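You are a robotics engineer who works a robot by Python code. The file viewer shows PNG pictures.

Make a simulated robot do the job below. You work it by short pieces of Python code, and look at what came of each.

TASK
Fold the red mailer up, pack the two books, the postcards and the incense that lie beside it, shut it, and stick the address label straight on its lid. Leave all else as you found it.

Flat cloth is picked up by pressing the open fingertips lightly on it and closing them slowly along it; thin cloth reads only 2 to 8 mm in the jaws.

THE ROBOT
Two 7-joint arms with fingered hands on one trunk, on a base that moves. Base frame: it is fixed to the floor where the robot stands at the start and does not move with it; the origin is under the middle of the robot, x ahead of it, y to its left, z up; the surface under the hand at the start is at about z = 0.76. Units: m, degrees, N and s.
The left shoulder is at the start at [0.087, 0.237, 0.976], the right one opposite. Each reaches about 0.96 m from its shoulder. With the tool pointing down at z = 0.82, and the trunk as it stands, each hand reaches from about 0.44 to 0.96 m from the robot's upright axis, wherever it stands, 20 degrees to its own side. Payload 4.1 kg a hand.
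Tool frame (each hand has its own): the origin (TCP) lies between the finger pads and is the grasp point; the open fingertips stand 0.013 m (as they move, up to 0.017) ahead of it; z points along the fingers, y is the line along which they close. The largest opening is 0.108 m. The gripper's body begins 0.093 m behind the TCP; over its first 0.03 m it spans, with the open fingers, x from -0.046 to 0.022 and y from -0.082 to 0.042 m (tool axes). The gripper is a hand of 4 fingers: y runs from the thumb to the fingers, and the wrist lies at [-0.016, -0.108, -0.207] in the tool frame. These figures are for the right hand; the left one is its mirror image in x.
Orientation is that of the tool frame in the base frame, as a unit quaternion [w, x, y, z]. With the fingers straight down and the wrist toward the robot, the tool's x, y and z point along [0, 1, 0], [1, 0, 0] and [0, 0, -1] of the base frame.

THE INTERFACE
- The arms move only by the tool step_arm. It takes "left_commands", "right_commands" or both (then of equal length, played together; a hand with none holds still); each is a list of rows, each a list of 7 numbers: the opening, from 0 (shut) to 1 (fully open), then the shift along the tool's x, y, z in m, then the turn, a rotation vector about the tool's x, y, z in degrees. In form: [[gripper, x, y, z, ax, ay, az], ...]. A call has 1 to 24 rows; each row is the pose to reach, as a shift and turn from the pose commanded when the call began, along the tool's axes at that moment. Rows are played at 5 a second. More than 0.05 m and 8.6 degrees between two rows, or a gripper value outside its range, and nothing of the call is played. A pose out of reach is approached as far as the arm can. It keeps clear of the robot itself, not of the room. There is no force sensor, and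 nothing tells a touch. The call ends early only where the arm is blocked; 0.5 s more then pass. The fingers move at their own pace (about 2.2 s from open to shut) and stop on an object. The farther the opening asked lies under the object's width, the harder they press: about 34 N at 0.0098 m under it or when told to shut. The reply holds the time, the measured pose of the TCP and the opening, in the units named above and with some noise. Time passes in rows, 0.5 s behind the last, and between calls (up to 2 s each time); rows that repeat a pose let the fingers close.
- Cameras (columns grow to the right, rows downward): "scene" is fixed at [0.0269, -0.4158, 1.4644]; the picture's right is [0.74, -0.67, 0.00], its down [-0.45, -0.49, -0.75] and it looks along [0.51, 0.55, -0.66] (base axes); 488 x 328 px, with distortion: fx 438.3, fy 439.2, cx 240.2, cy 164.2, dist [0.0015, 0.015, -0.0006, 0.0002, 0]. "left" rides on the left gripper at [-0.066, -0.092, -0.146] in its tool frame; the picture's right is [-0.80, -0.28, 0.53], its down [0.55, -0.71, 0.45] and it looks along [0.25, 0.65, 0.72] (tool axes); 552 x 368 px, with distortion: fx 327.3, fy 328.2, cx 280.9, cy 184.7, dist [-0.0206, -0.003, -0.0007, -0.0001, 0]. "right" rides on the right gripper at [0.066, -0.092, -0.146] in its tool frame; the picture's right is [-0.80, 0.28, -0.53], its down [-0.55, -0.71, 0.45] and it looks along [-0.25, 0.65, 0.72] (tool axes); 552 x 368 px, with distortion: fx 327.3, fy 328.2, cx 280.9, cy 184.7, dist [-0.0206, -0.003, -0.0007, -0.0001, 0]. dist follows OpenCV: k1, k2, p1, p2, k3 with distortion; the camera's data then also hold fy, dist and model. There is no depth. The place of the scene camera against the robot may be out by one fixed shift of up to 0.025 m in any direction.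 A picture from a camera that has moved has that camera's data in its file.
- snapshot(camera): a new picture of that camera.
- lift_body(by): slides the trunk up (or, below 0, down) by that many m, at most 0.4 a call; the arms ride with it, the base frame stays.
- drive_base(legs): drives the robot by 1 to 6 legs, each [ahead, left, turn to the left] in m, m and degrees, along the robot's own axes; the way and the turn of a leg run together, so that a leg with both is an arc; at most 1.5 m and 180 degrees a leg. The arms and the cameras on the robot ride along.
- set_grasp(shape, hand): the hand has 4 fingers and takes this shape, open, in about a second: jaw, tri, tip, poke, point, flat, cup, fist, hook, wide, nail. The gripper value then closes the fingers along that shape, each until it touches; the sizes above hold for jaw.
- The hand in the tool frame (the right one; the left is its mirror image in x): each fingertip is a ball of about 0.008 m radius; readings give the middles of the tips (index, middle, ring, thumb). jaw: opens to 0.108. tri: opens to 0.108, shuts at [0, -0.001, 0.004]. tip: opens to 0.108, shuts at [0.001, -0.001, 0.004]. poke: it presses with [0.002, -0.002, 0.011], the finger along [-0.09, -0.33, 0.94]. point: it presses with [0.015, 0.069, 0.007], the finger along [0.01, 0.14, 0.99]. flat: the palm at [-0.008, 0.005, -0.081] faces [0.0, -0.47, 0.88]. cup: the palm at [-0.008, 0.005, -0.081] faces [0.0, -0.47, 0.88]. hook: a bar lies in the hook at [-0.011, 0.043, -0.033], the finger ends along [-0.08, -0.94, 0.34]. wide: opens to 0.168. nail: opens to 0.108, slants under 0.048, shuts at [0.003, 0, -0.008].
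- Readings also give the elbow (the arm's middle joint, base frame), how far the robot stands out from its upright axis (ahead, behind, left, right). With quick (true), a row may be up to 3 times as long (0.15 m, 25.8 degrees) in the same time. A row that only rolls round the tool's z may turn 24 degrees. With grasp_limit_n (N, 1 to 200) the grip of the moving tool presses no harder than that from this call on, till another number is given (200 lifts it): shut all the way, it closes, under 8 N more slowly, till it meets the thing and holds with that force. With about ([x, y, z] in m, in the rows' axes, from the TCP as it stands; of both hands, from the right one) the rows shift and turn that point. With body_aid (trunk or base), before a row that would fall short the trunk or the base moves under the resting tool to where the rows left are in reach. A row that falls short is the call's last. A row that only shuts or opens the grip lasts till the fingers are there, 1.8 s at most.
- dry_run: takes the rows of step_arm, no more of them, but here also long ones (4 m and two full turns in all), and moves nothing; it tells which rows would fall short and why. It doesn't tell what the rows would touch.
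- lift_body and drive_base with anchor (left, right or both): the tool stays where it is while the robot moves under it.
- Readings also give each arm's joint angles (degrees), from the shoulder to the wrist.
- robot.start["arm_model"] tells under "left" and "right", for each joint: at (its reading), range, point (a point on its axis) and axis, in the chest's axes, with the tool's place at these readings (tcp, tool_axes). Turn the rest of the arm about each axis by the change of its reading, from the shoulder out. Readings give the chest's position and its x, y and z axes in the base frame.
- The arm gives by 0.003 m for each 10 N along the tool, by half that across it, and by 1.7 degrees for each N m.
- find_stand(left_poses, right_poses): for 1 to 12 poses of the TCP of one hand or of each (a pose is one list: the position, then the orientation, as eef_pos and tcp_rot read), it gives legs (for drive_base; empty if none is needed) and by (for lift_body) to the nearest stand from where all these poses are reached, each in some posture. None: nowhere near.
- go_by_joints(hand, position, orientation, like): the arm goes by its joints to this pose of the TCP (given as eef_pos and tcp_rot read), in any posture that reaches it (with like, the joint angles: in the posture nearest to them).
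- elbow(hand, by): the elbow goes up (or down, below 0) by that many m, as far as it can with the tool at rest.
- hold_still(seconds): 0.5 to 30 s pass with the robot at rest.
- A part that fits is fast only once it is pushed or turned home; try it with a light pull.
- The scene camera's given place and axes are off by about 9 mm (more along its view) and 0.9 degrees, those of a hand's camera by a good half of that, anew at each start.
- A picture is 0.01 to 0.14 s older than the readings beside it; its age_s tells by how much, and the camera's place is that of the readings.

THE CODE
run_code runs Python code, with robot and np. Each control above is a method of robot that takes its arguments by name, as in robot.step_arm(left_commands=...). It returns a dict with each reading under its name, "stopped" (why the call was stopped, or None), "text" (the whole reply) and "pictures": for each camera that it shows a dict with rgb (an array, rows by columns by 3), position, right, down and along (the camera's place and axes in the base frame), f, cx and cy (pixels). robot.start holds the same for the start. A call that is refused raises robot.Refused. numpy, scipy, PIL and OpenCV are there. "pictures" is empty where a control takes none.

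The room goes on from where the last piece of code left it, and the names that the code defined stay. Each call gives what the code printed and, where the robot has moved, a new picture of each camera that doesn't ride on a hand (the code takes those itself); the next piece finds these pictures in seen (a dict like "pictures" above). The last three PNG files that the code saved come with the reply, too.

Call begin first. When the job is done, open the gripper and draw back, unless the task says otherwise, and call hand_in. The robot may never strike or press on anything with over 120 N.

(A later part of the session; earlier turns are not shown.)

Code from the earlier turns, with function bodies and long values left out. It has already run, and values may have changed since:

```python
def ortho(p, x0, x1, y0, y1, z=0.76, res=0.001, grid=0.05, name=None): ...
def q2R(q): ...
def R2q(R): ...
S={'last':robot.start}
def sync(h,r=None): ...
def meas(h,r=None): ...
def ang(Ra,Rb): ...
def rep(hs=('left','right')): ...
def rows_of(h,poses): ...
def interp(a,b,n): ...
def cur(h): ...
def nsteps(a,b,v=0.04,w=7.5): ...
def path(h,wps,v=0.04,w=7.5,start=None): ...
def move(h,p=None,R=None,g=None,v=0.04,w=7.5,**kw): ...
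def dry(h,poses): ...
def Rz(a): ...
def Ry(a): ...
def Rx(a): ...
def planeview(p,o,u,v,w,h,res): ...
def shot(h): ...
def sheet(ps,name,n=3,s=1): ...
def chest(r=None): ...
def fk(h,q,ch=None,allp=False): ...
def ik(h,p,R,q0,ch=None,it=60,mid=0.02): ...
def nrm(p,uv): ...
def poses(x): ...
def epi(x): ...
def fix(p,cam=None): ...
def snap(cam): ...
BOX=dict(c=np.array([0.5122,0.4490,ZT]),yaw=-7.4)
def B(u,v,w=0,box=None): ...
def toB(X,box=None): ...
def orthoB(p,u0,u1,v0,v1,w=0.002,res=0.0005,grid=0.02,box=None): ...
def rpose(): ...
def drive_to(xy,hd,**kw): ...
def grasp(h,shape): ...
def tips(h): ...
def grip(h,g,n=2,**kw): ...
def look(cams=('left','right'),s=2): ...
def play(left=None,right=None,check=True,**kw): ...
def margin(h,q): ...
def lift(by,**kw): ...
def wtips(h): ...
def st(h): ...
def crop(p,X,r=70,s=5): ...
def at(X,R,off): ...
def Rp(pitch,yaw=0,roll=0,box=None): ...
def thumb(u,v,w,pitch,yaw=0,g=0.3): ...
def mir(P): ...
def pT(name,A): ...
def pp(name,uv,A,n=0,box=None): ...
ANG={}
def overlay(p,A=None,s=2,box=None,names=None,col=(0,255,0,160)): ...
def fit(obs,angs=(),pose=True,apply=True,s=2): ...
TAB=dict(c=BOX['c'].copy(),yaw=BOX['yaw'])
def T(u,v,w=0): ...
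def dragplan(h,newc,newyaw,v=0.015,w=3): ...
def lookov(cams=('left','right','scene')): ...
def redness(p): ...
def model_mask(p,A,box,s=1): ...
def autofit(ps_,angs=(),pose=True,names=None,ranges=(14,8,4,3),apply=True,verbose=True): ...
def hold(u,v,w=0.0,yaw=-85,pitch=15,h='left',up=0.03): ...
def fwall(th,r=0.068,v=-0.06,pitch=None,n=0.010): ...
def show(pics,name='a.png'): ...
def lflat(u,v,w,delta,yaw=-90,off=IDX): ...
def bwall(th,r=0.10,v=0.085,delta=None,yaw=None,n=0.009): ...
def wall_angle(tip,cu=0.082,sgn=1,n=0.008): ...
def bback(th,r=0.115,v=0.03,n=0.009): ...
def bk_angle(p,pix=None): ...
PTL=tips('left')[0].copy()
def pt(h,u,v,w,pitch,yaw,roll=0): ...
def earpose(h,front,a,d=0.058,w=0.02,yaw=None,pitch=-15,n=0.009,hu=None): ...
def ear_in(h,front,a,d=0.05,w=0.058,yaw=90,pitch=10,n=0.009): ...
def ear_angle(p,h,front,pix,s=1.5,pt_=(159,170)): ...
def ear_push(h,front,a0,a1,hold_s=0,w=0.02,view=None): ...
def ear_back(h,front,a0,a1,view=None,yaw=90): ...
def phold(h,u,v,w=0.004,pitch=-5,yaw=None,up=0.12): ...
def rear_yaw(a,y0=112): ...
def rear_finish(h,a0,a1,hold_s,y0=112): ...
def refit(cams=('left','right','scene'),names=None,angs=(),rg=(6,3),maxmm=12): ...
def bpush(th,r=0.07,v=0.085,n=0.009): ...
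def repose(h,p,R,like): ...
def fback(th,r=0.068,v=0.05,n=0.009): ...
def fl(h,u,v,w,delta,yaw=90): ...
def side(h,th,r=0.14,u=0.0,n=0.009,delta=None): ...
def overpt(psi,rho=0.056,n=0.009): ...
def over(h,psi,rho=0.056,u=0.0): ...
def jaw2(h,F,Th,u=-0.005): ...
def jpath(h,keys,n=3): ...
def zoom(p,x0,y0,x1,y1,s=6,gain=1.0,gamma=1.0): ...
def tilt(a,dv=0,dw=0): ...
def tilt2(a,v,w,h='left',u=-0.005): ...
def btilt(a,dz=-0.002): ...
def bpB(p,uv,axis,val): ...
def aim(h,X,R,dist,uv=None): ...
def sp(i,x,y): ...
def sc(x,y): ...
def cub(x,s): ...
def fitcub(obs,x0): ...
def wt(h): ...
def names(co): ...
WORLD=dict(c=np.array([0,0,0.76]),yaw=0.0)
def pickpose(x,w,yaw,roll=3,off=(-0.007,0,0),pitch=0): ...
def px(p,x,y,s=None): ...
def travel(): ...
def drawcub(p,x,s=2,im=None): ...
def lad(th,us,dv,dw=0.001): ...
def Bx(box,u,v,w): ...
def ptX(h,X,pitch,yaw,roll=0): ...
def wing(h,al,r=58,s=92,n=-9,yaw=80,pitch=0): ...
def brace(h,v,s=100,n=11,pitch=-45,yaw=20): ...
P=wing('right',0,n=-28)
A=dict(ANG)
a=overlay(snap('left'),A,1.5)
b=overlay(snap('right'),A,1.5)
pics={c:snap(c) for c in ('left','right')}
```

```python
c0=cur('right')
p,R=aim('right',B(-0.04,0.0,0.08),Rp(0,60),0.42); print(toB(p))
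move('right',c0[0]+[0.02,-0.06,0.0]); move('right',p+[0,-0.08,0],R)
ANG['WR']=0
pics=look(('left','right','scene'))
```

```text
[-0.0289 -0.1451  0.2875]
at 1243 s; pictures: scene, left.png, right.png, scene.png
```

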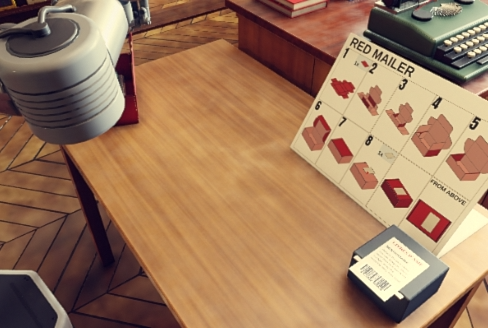

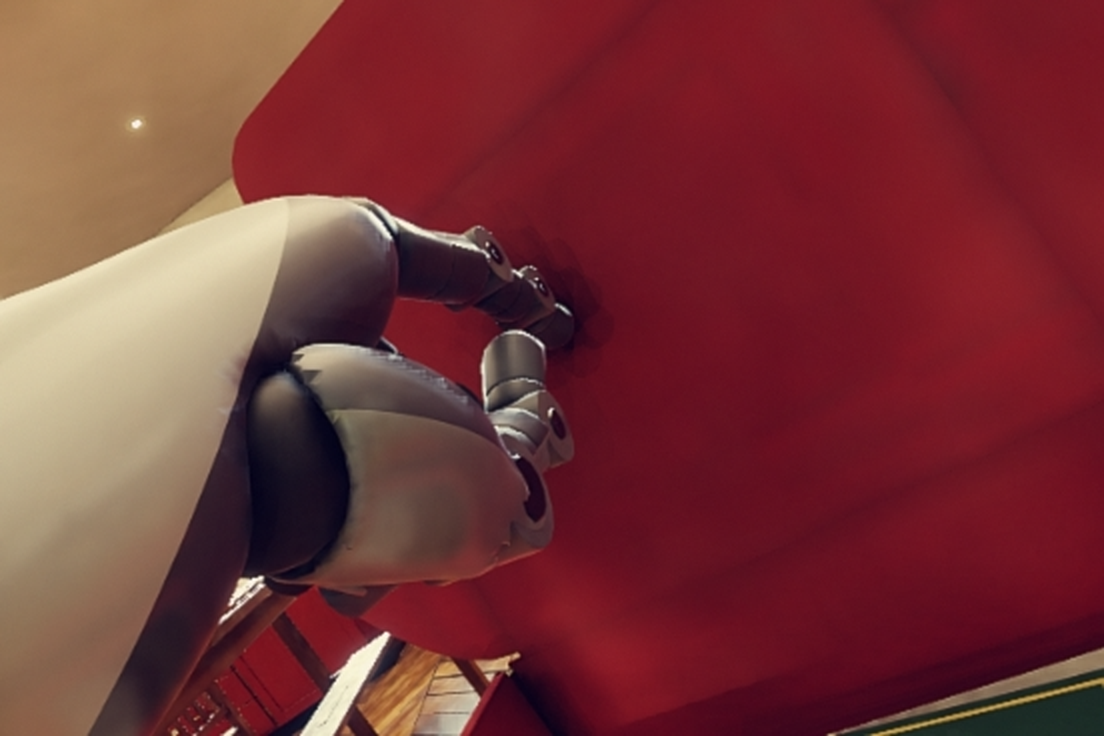

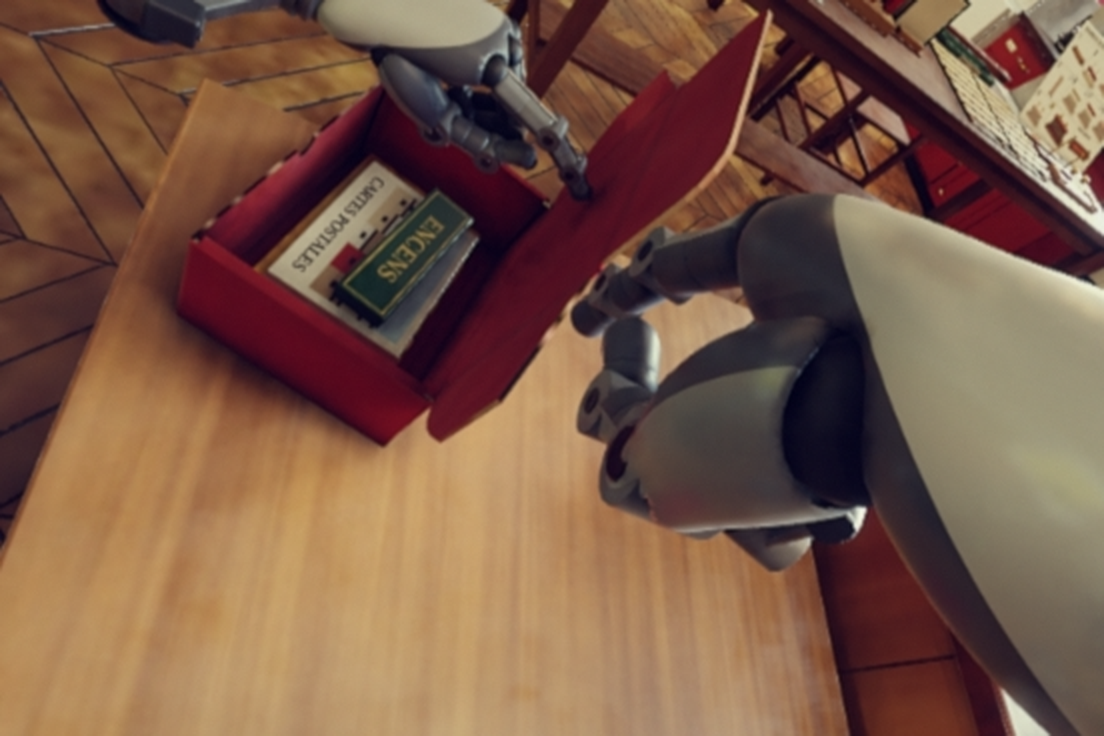

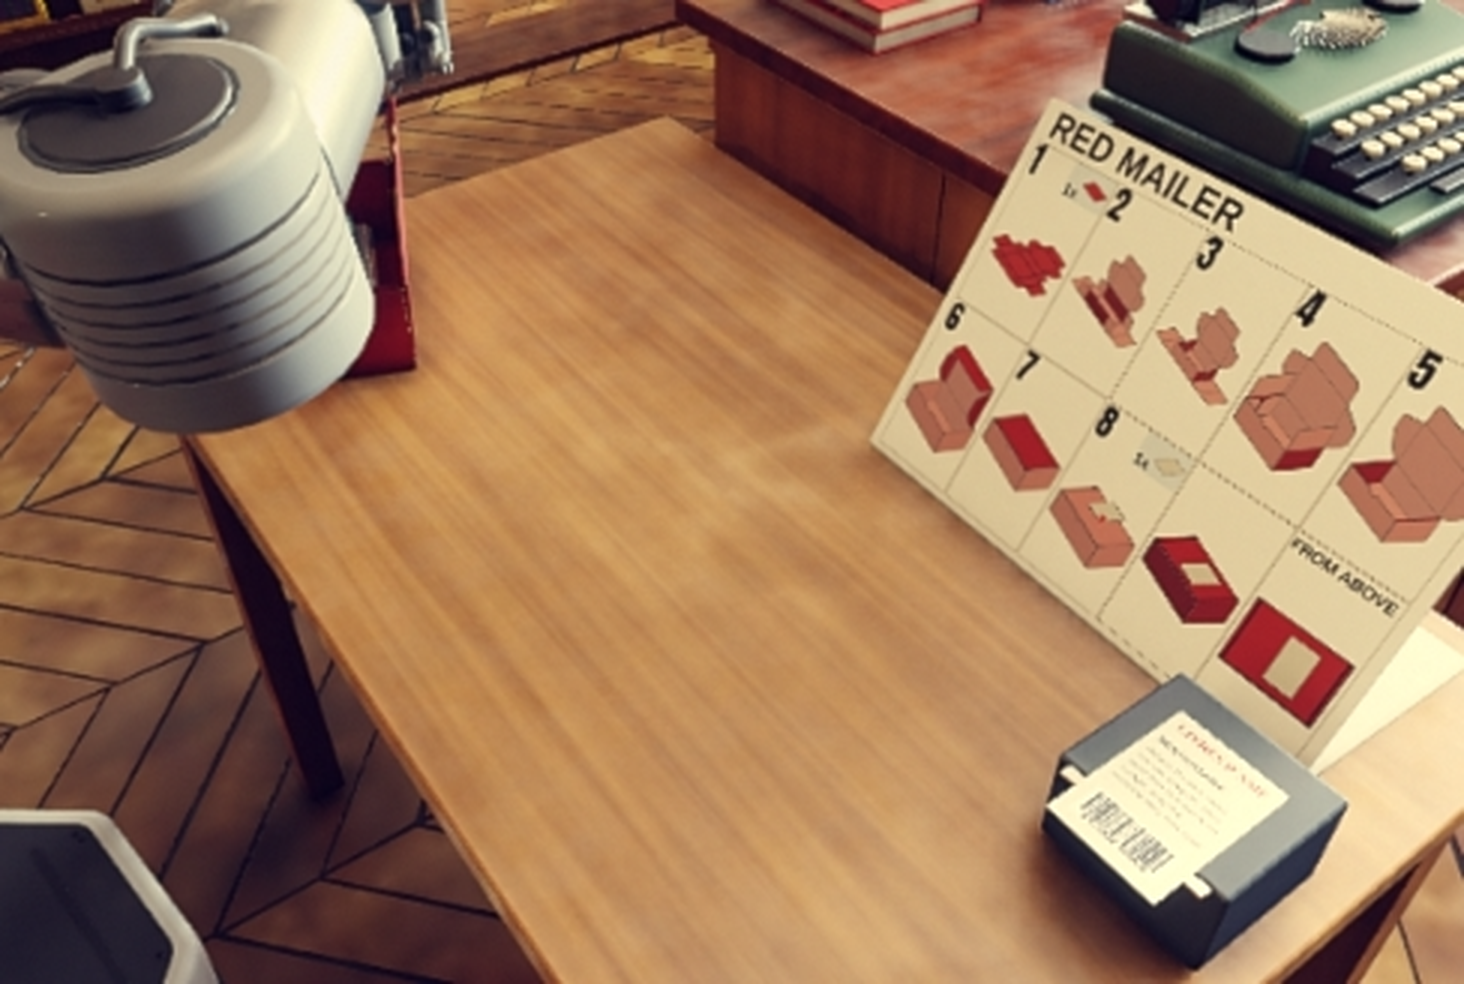

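```python
pl,pr,psn=pics['left'],pics['right'],pics['scene']
BOX['yaw']=-27.0; BOX['c']=np.array([0.47,0.60,0.76])
fit([(pr,'SR',(-83,-121),(177,311)),(pr,'SR',(83,-121),(385,446)),(pr,'SR',(-83,-204),(191,240)),(pr,'SR',(83,-204),(428,404)),(pr,'SL',(83,204),(549,203)),(psn,'SR',(83,-121),(415,368))])
print((toB(BOX['c'],TAB)*1000).round())
fit([(pr,'T',(402,92),(770,12)),(pr,'T',(324,105),(678,85)),(pr,'WL',(292,183),(664,68)),(pr,'WR',(234,-183),(440,441)),(pr,'WR',(292,-183),(501,402)),(pr,'WR',(317,-110),(540,347))],angs=('Bk','lid','WL','WR'),pose=False)
show(pics)
```

```text
box [0.4654 0.6034 0.76  ] yaw -30.16 {} res [0.7 0.9 0.4 1.8 1.3 1. ]
[-66. 147.   0.]
box [0.4654 0.6034 0.76  ] yaw -30.16 {'Bk': 95.8, 'lid': -14.6, 'WL': 2.7, 'WR': -4.3} res [ 0.8  0.4  0.6  2.6  1.  42.5]
at 1243 s; pictures: a.png
```

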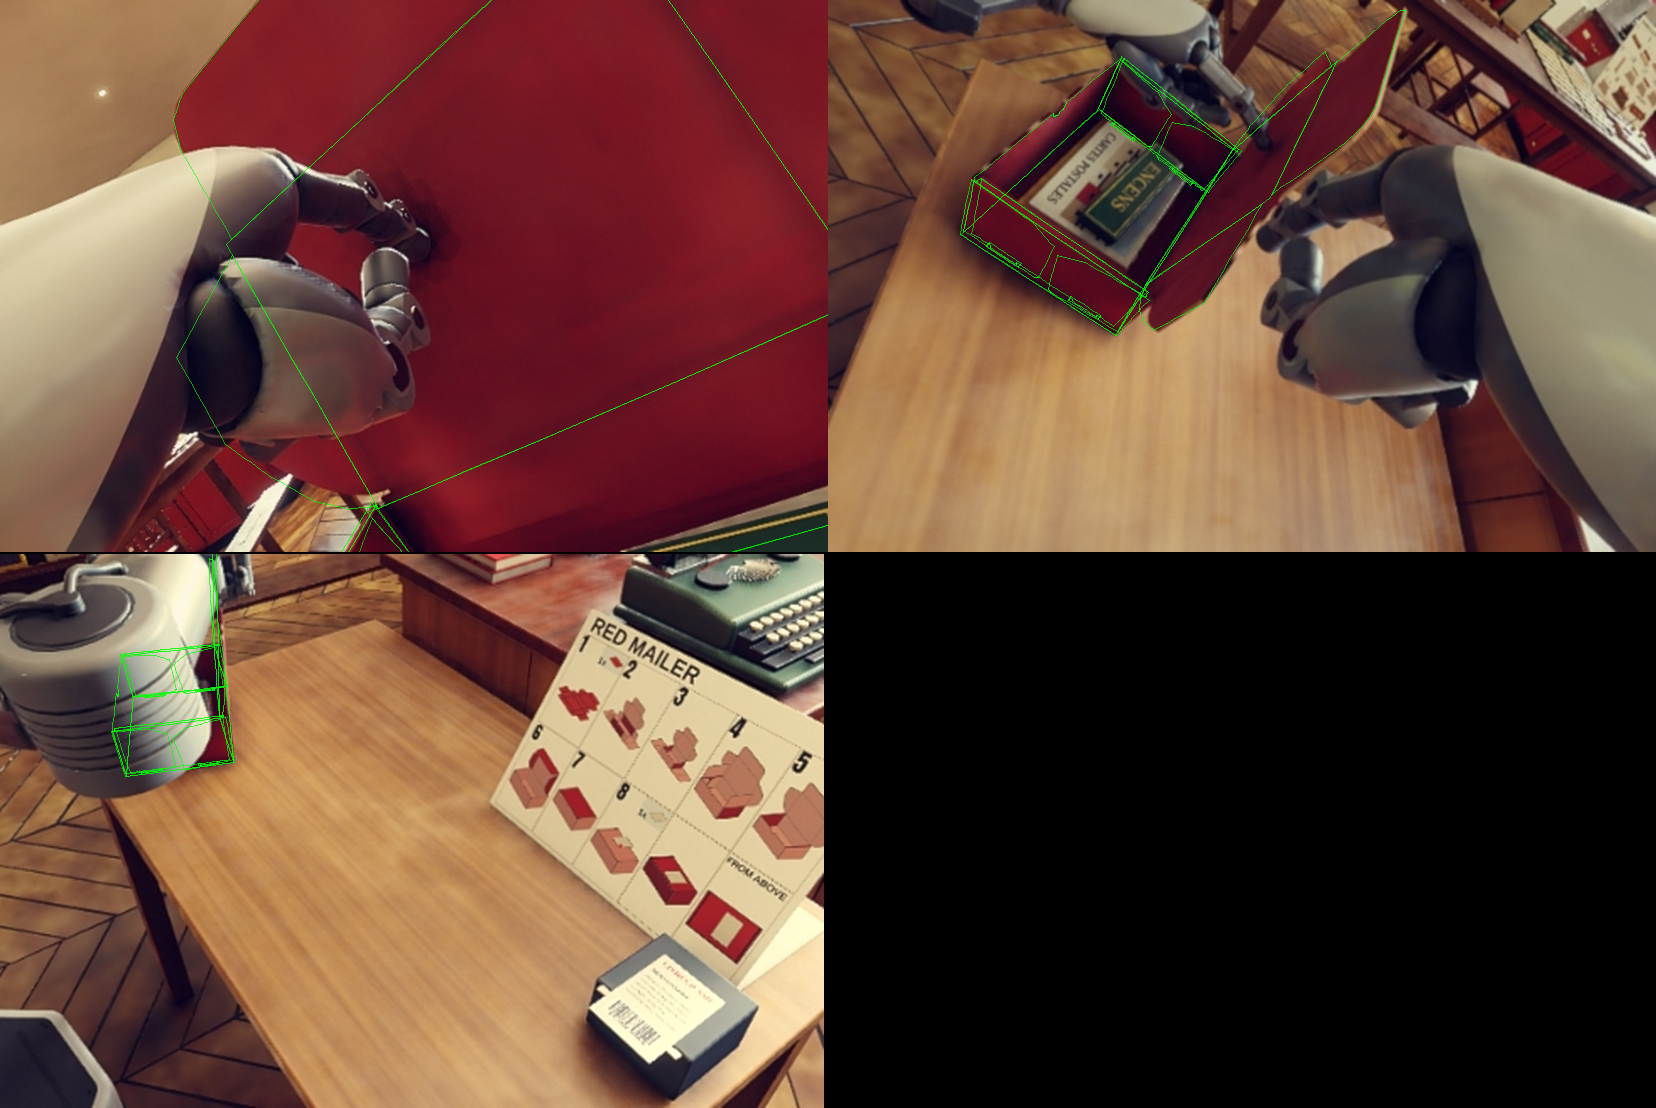

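```python
c0=cur('left'); move('left',c0[0]+B(-0.07,0.02,0.05)-B(0,0,0),v=0.025)
move('left',np.array([0.36,0.80,1.04]),Rp(0,-60,0,WORLD))
grasp('right','jaw')
p,R,_=tilt2(0,0.118,0.060,'right',-0.012)
move('right',p+[0,0,0.12],R,0.3); move('right',p+[0,0,0.05],R,v=0.02); grip('right',0.3,2)
pics=lookov(('left','right'))
```

```text
at 1251 s; pictures: scene, left.png, right.png
```

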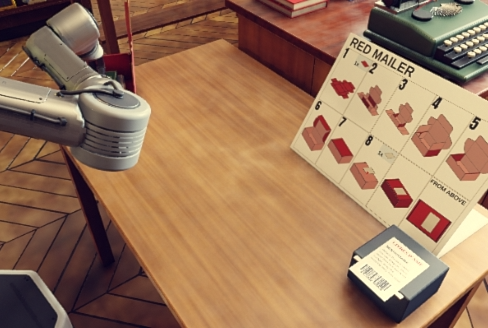

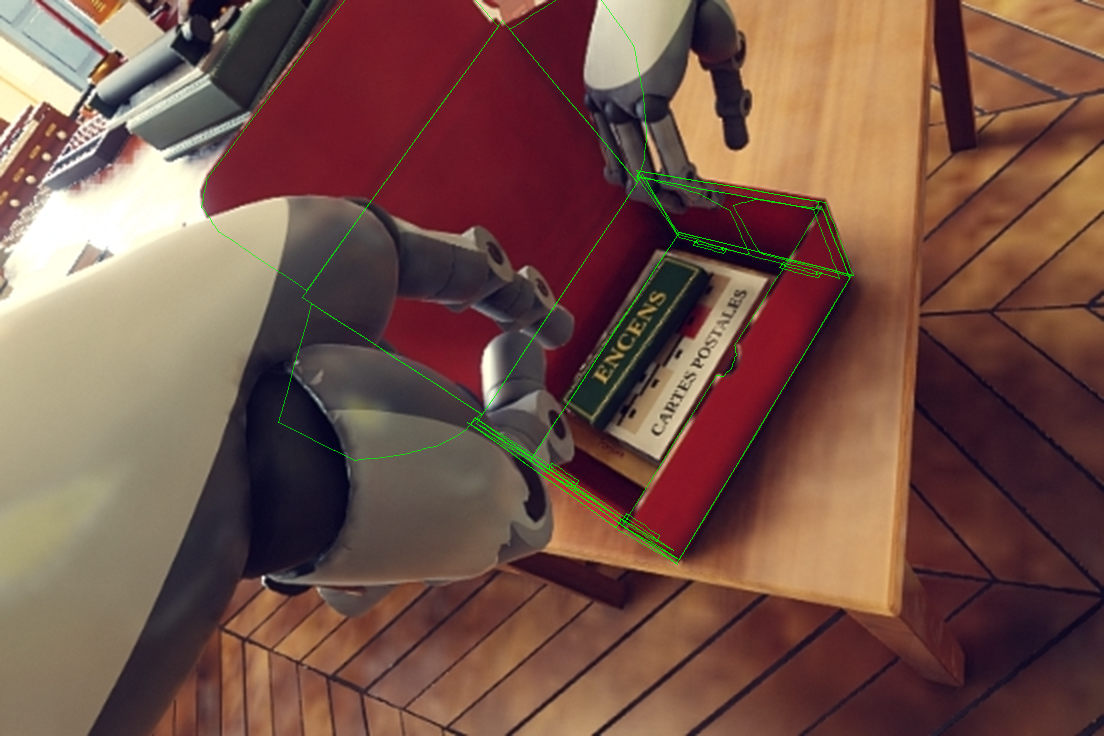

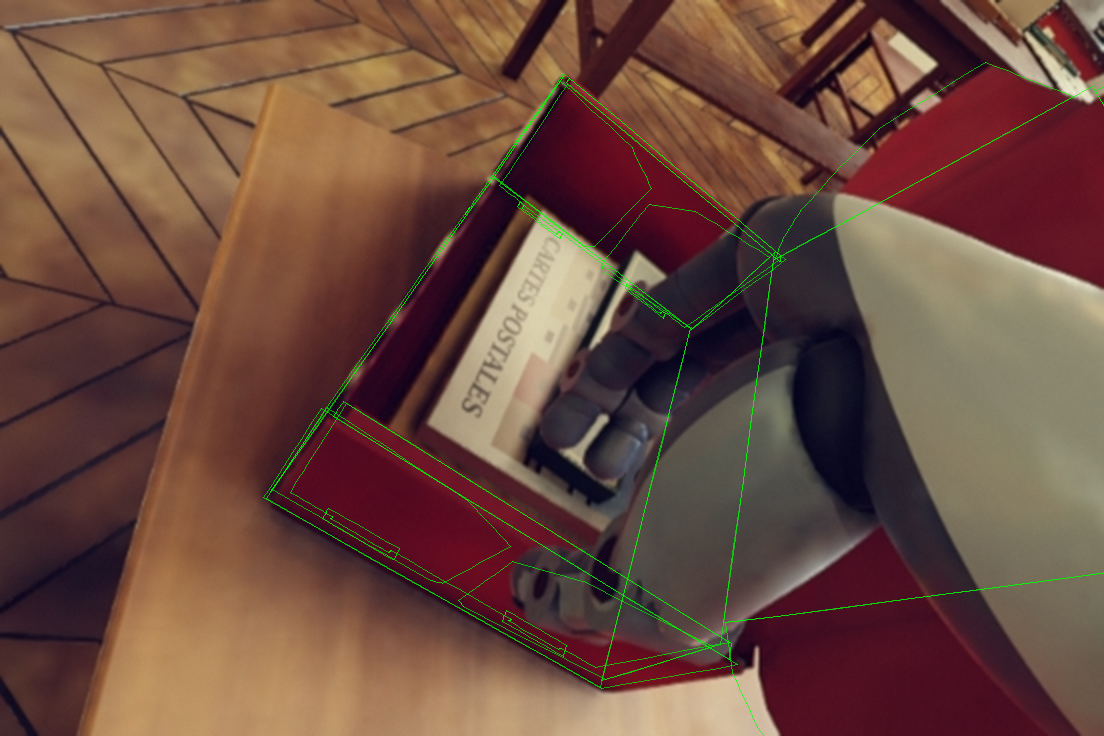

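```python
move('right',p,R,v=0.012); grip('right',0,3,grasp_limit_n=20)
print(S['last']['right_grip_width'],(wtips('right')*1000).round(1).tolist())
newc=T(-0.045,0.03,0); newyaw=-5
play(right=dragplan('right',newc,newyaw,v=0.008,w=1.6)); grip('right',0,2)
print(S['last']['right_grip_width'])
BOX.update(c=newc.copy(),yaw=newyaw)
grip('right',0.35,3)
c0=cur('right'); move('right',c0[0]+[0,0,0.05],v=0.015); move('right',c0[0]+[0,0,0.14]+B(-0.02,-0.04,0)-B(0,0,0))
ANG.update(Bk=88,lid=-6,WL=0,WR=0)
pics=look(('left','right','scene'))
```

```text
0.0032 [[-21.2, -109.5, 57.6], [-4.1, -109.8, 58.3], [14.1, -109.7, 61.6], [-14.0, -129.3, 59.2]]
0.0031
at 1264 s; pictures: scene, left.png, right.png, scene.png
```

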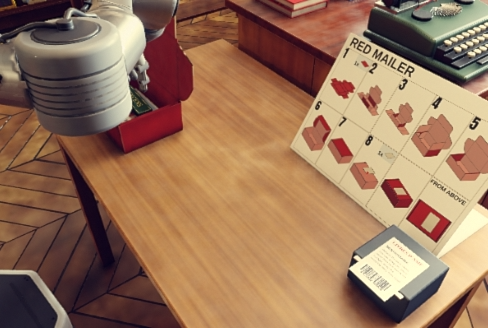

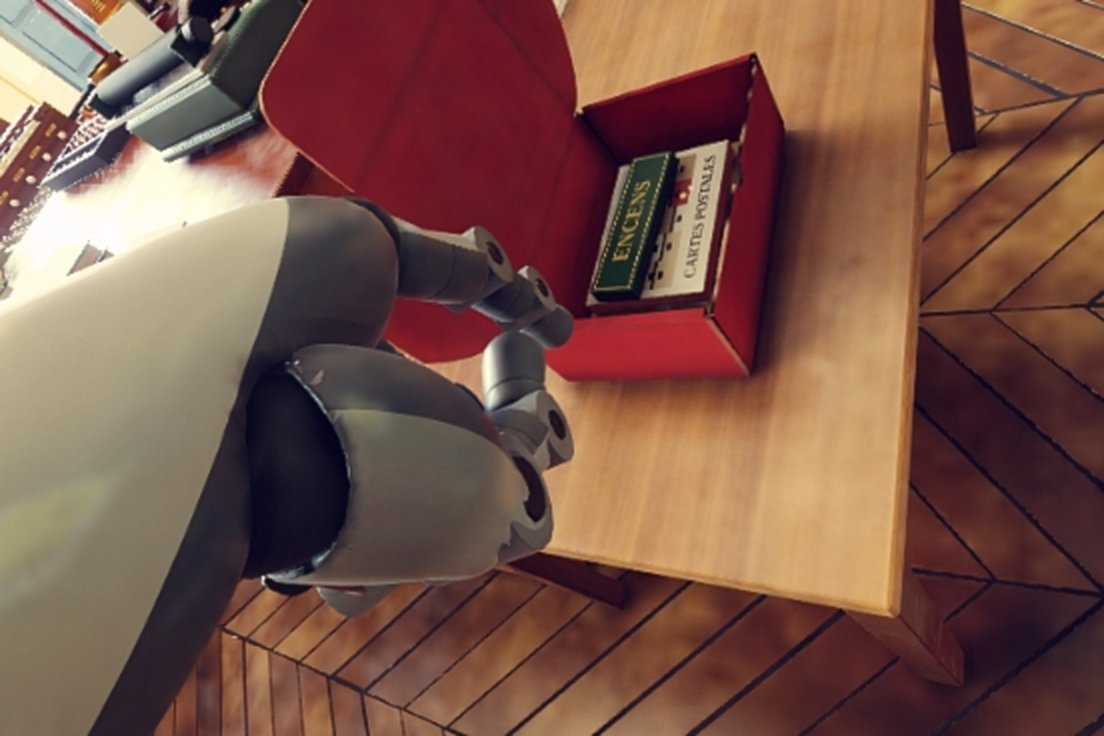

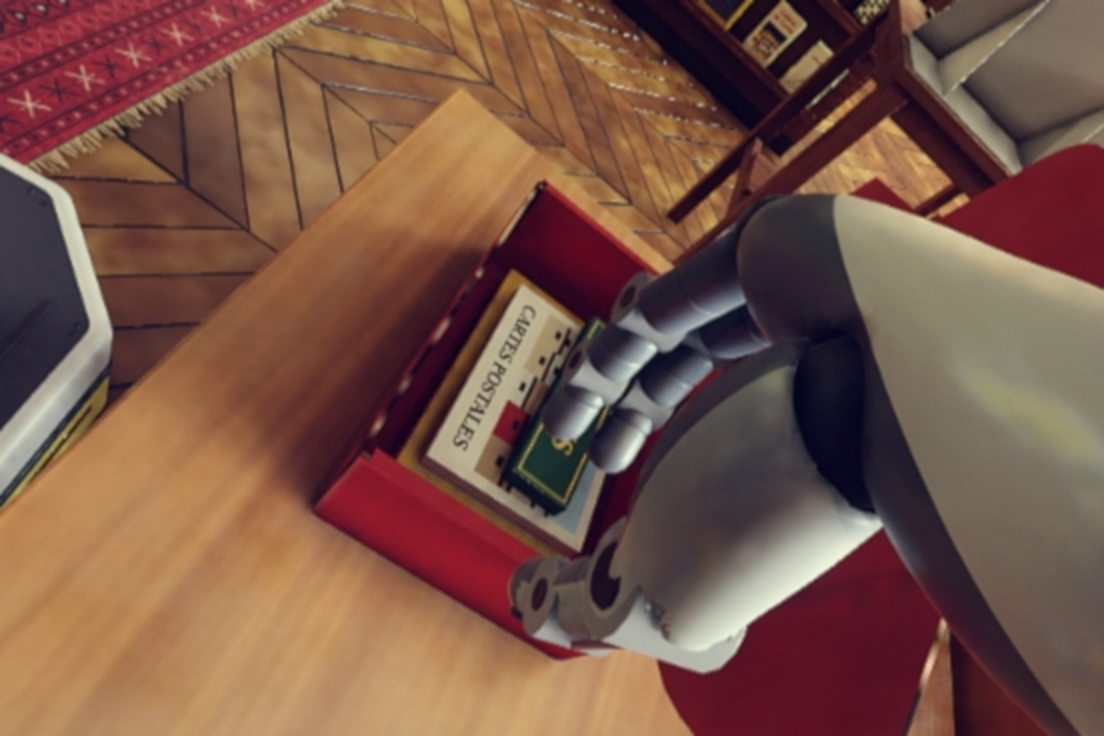

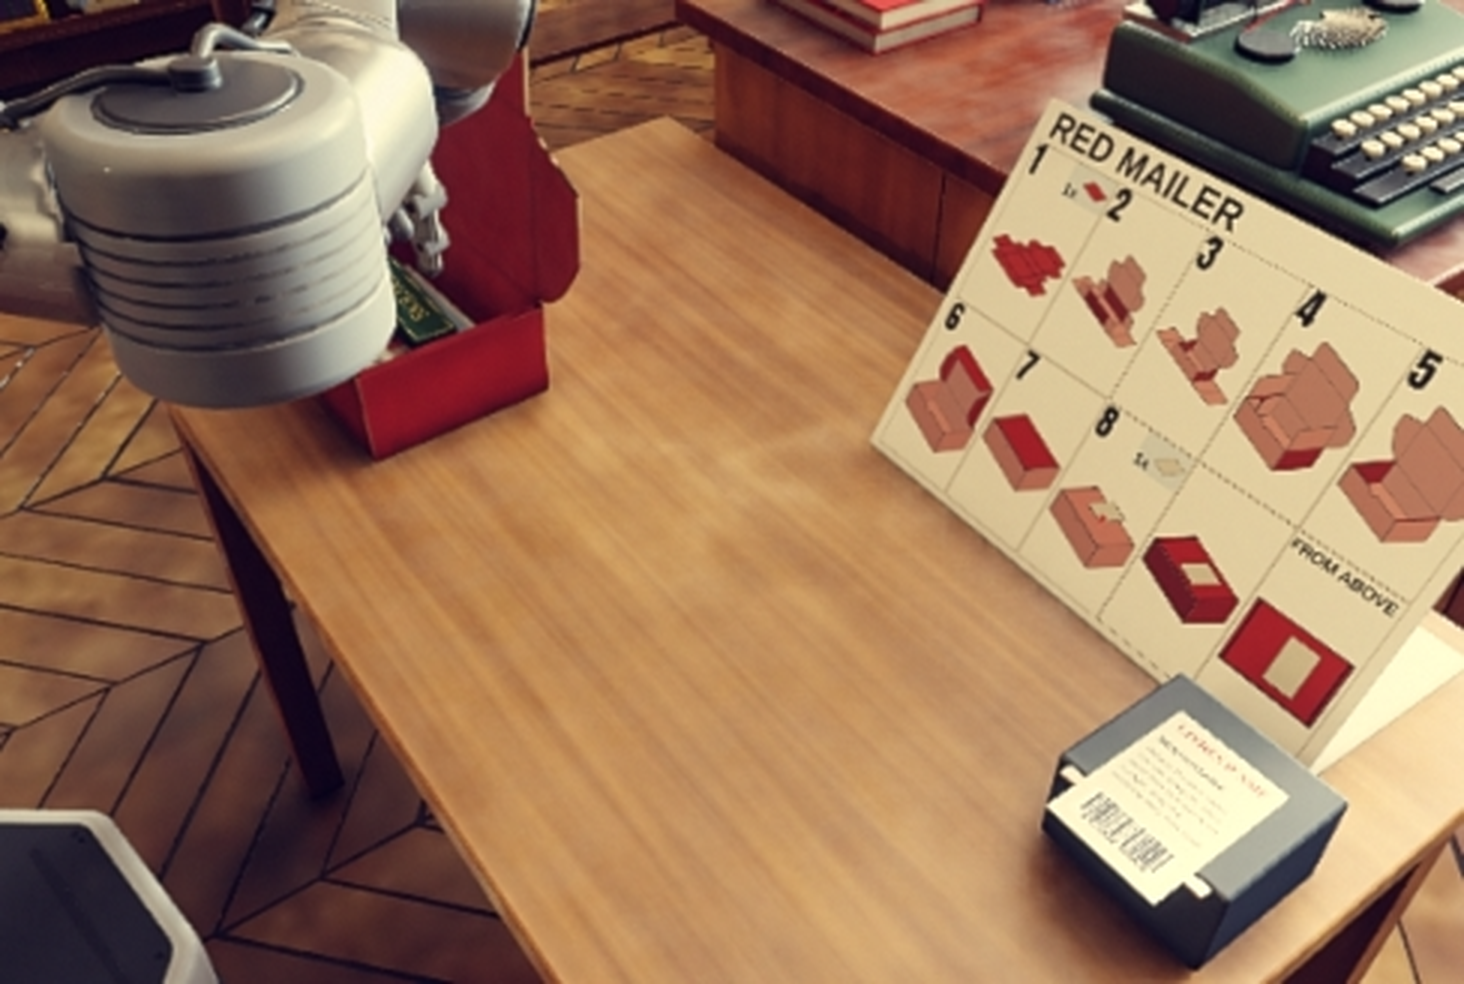

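```python
pl,pr,psn=pics['left'],pics['right'],pics['scene']
fit([(pr,'SR',(-83,-121),(313,511)),(pr,'SR',(83,-121),(558,660)),(pr,'SR',(-83,-204),(357,456)),(pr,'SL',(-83,204),(544,181)),(psn,'SR',(83,-121),(549,387)),(psn,'SR',(-83,-121),(376,459)),(psn,'SR',(-83,-204),(356,378)),
     (pl,'SL',(-83,121),(750,377)),(pl,'SL',(83,121),(570,381)),(pl,'SL',(-83,204),(708,317)),(pl,'SR',(-83,-204),(753,52))])
print((toB(BOX['c'],TAB)*1000).round())
ANG['Bk']=89
fit([(pl,'T',(401,92),(259,96)),(pr,'WL',(292,183),(877,178)),(pr,'T',(401,92),(1098,145)),(psn,'WR',(292,-183),(579,196)),(psn,'WR',(234,-183),(581,268)),(psn,'WR',(317,-110),(533,125))],angs=('lid','WL','WR'),pose=False)
show(pics)
```

```text
box [0.4766 0.4817 0.76  ] yaw -6.34 {} res [0.9 0.5 1.4 0.8 1.1 1.4 1.  0.8 1.6 0.7 1.3]
[-40.  28.   0.]
box [0.4766 0.4817 0.76  ] yaw -6.34 {'lid': -4.4, 'WL': 3.8, 'WR': 2.1} res [1.6 1.1 3.1 0.7 0.4 1.5]
at 1264 s; pictures: a.png
```

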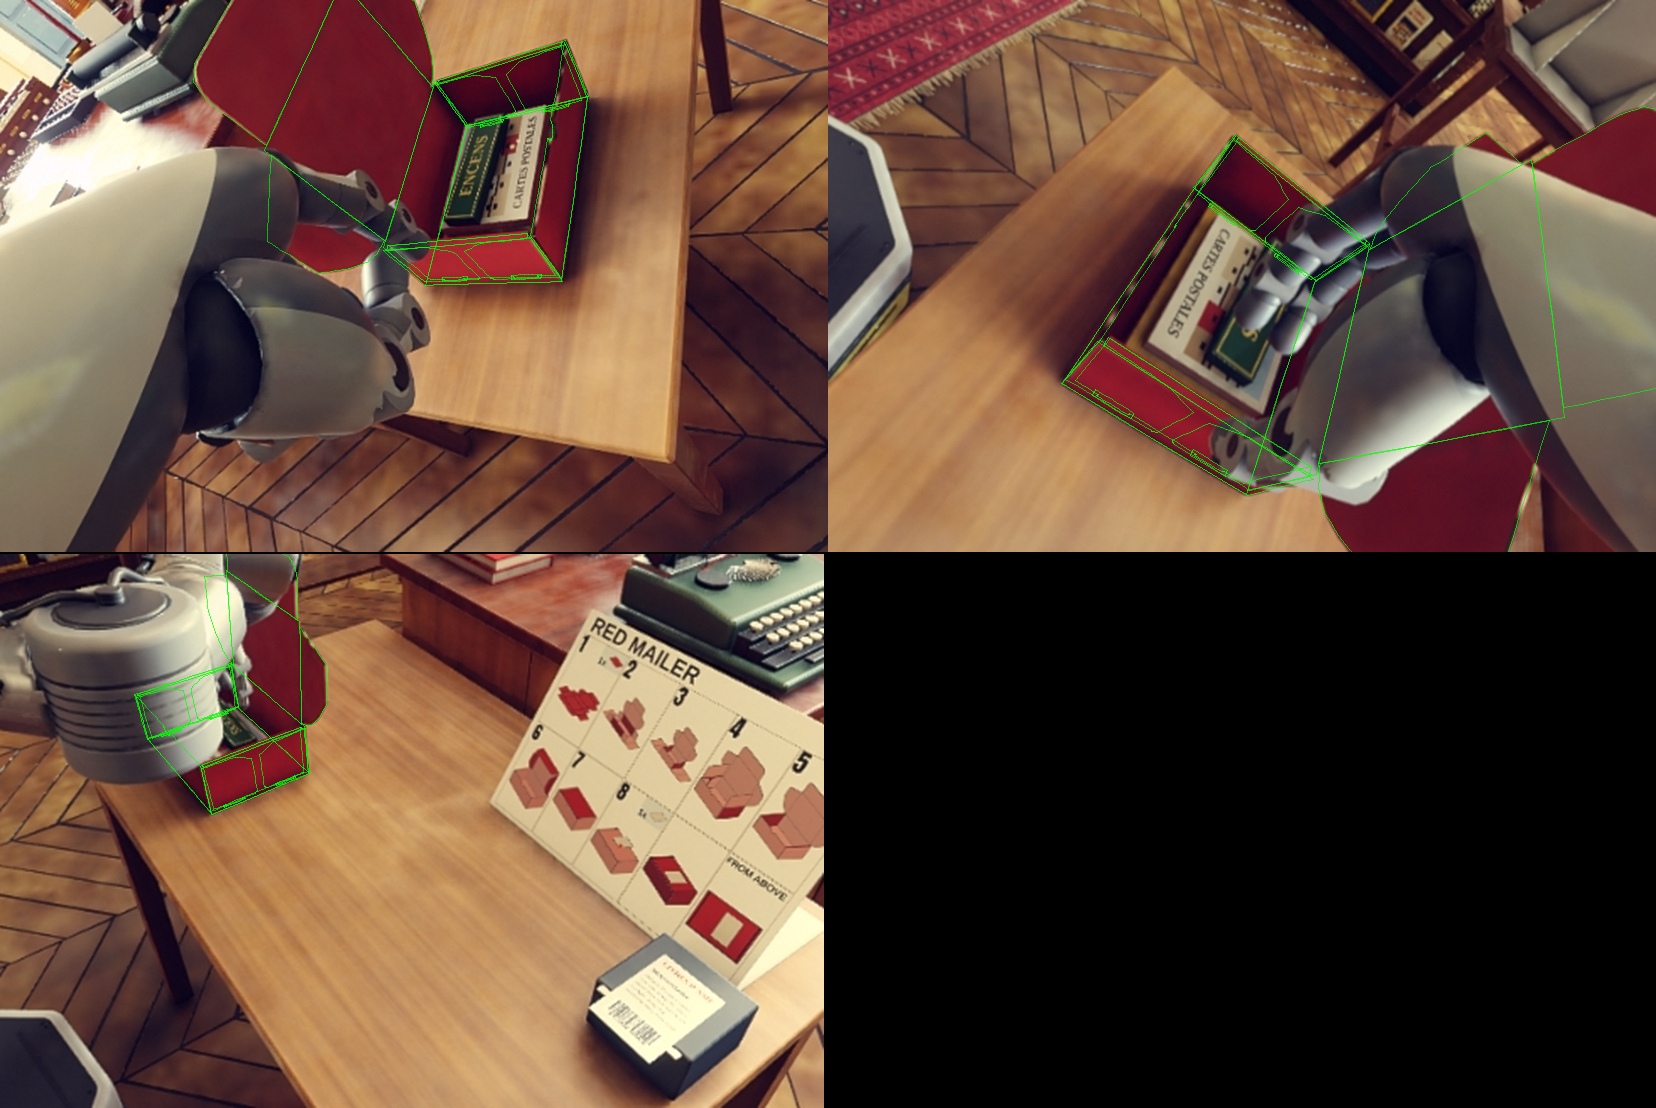

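```python
drive_to(B(-0.60,0,0)[:2],BOX['yaw'])
print((toB(meas('left')[0])*1000).round(),(toB(meas('right')[0])*1000).round())
grasp('left','jaw'); grasp('right','point')
def tpinch(h,v,s=28,up=0.0):
    lean=90-ANG['Bk']-ANG['lid']-ANG.get('T',0); R=Rp(lean,0)
    return at(pp('T',(324+s,v),ANG).ravel(),R,[0,0,0.003])-up*R[:,2],R
p,R=tpinch('left',-20,up=0.085); print((toB(p)*1000).round())
P=wing('right',0,n=-28); FRp=PTL*[-1,1,1]
play(left=path('left',[(p+B(-0.06,0.05,0.01)-B(0,0,0),R,0.45),(p,R,0.45)],v=0.03),
     right=path('right',[(at(B(0.03,-0.26,0.24),P[1],FRp),P[1],1.0),(at(B(0.125,-0.26,0.22),P[1],FRp),P[1],1.0),wing('right',0,r=100,n=-28),P],v=0.03))
grip('left',0.45,2)
print((wtips('left')*1000).round(1).tolist(),(toB(pp('T',(402,-20),ANG))*1000).round())
pics=lookov(('left','right'))
```

```text
base [-0.1157  0.5464 -6.5   ] None
[-77. 249. 278.] [ -21. -223.  203.]
[109. -20. 358.]
[[140.0, -28.1, 351.7], [140.4, -10.1, 351.8], [141.7, 6.5, 355.8], [75.6, -16.3, 360.0]] [[106. -20. 320.]]
at 1273 s; pictures: scene, left.png, right.png
```

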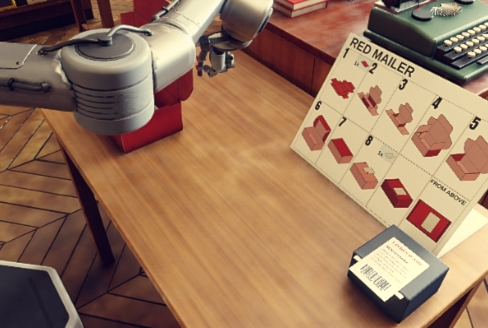

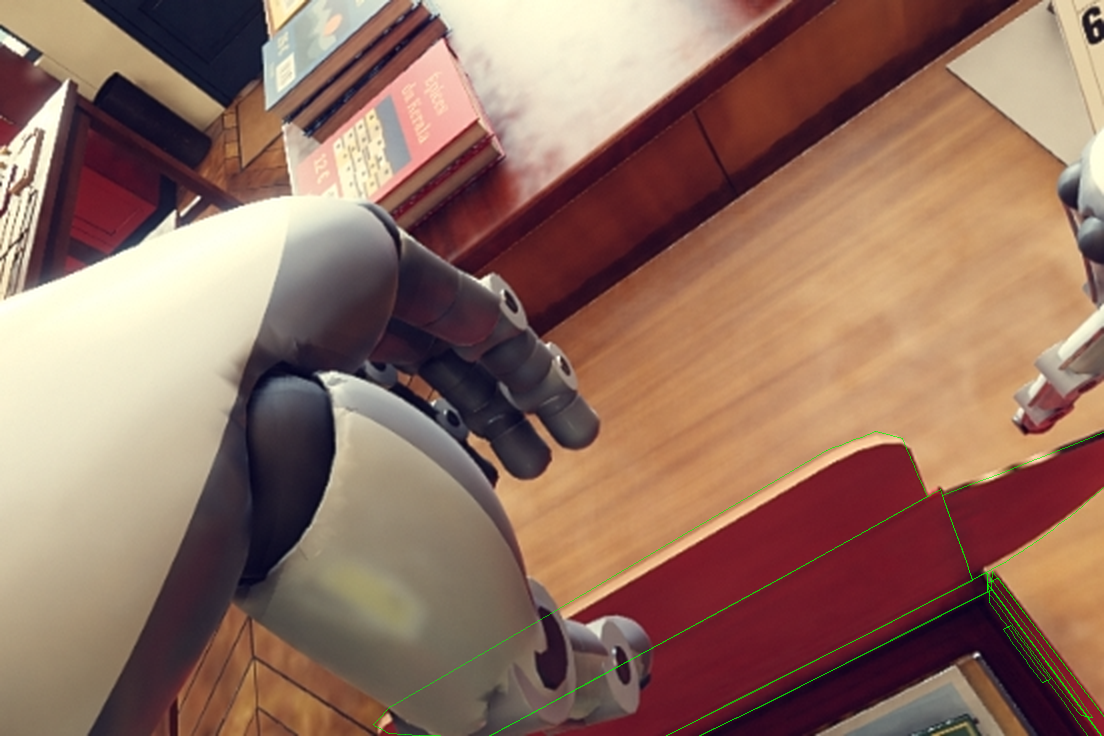

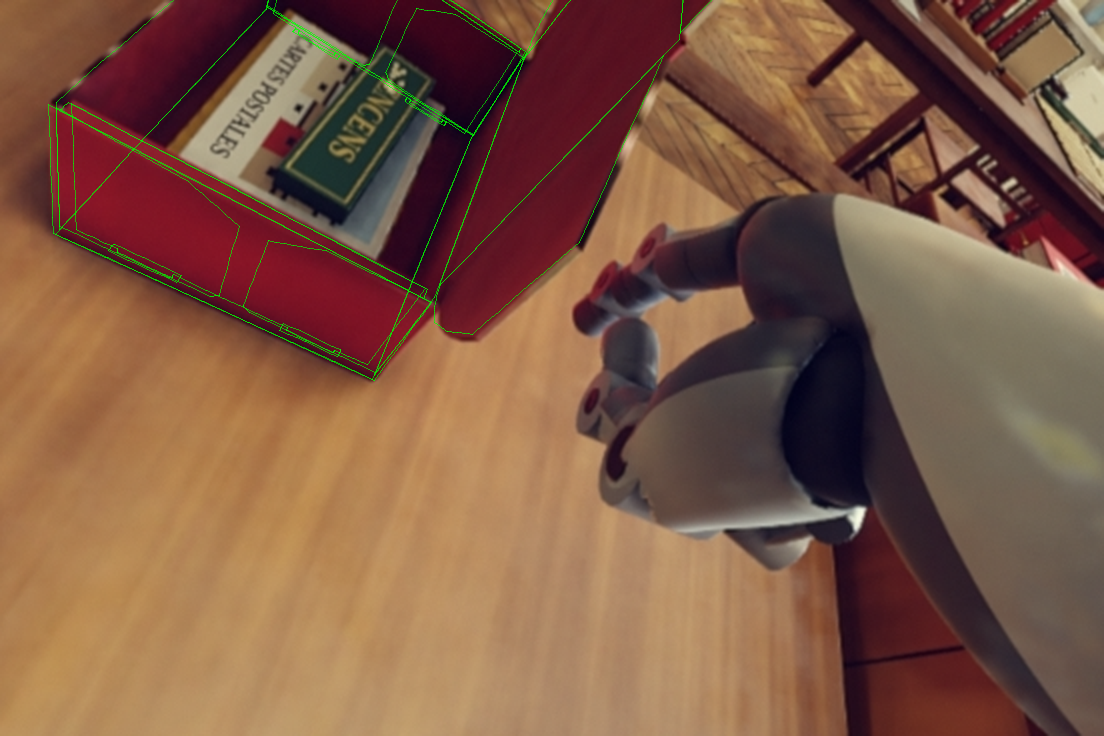

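```python
p,R=tpinch('left',-20,s=30)
move('left',p,R,v=0.02); grip('left',0.2,3); grip('left',0.1,3); grip('left',0.0,3,grasp_limit_n=30)
print(S['last']['left_grip_width'],(wtips('left')*1000).round(1).tolist())
a=overlay(snap('right'),ANG,1.5)
play(right=path('right',[wing('right',al) for al in (0,10,20,30,35)],v=0.01)); grip('right',1.0,2)
A=dict(ANG); A['WR']=35
sheet([a,overlay(snap('right'),A,1.5),overlay(snap('left'),A,1.5),overlay(snap('scene'),A,1.69)],'a.png',2)
print((wtips('left')*1000).round(1).tolist())
```

```text
0.0 [[105.0, -26.3, 271.2], [105.6, -8.1, 271.5], [106.4, 9.0, 274.7], [93.0, -19.6, 274.0]]
[[106.1, -24.1, 272.3], [105.6, -11.0, 271.0], [106.6, 7.5, 276.0], [92.8, -20.3, 273.4]]
at 1283 s; pictures: scene, a.png
```

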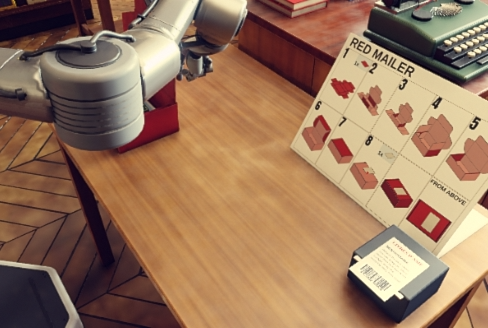

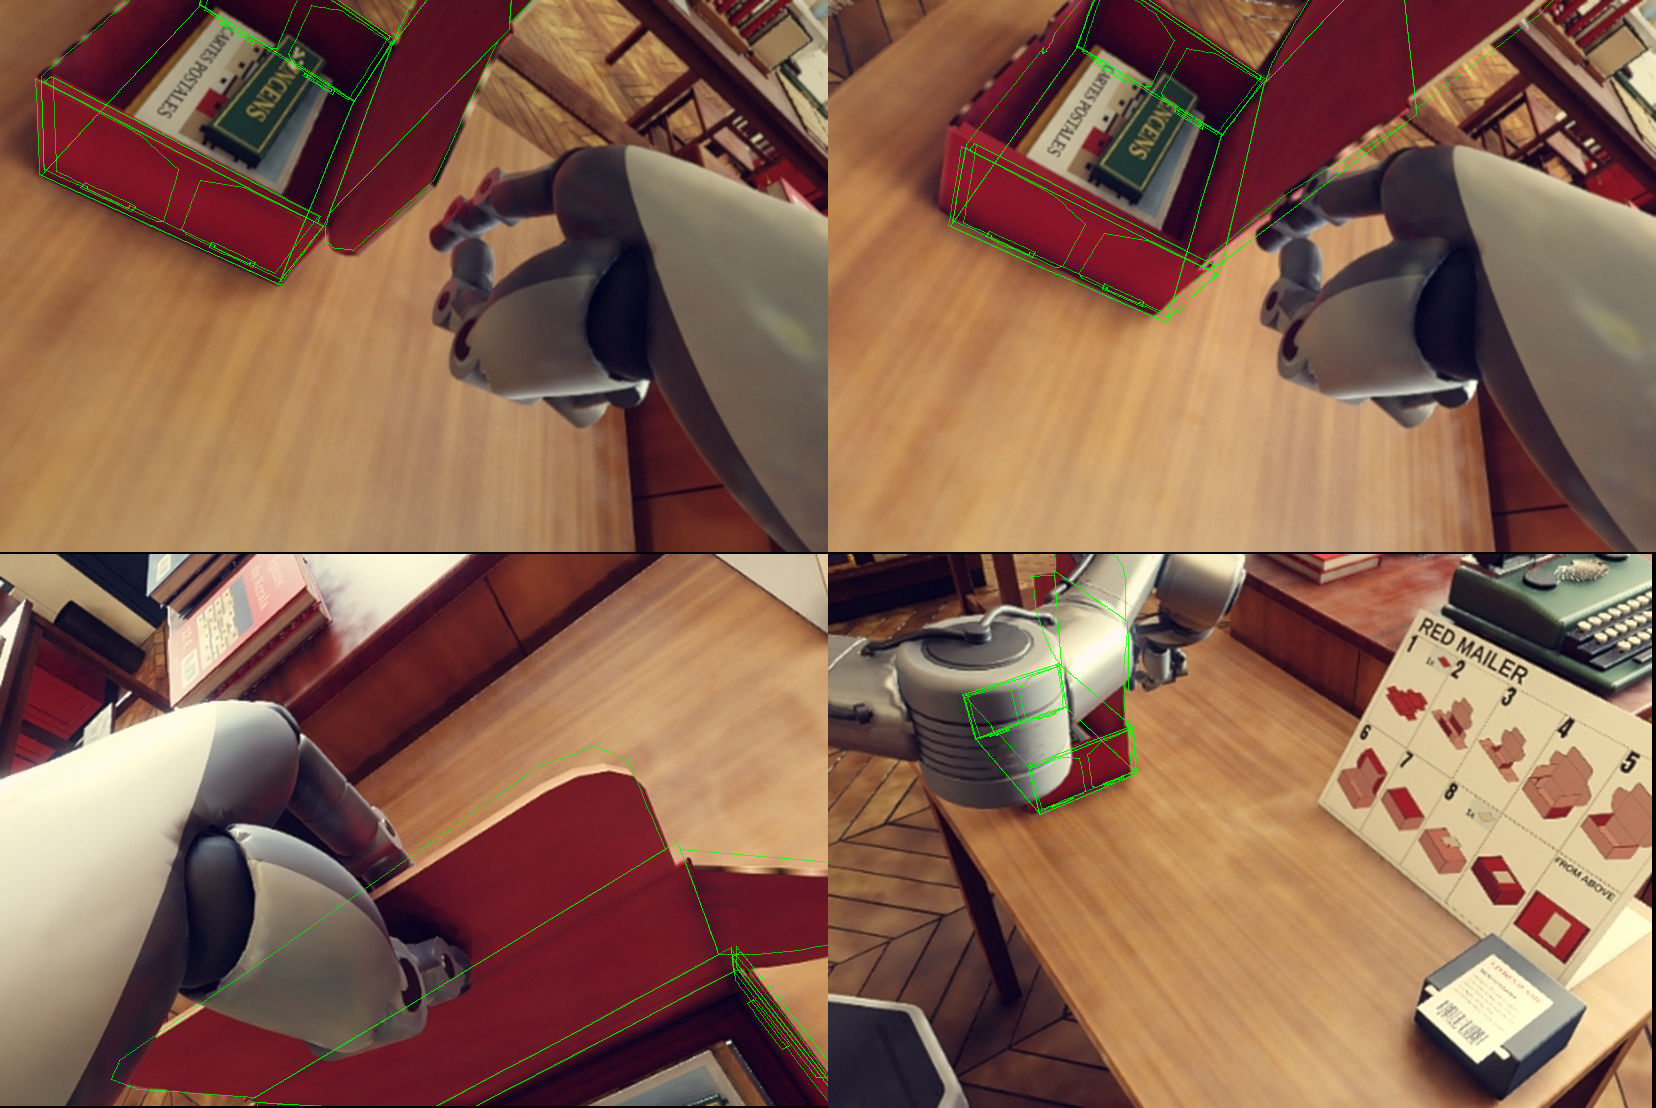

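```python
play(right=path('right',[wing('right',al) for al in (40,50,60)],v=0.01)); grip('right',1.0,1)
A['WR']=60; a=overlay(snap('right'),A,1.5)
play(right=path('right',[wing('right',al) for al in (70,80,90)],v=0.01)); grip('right',1.0,1)
A['WR']=90; pics={c:snap(c) for c in ('right','left','scene')}
sheet([a,overlay(pics['right'],A,1.5),overlay(pics['left'],A,1.5),overlay(pics['scene'],A,1.69)],'a.png',2)
print((wtips('left')*1000).round(1).tolist())
```

```text
[[104.9, -24.9, 272.6], [106.4, -8.5, 271.8], [107.3, 7.7, 274.9], [92.9, -20.5, 274.8]]
at 1287 s; pictures: scene, a.png
```

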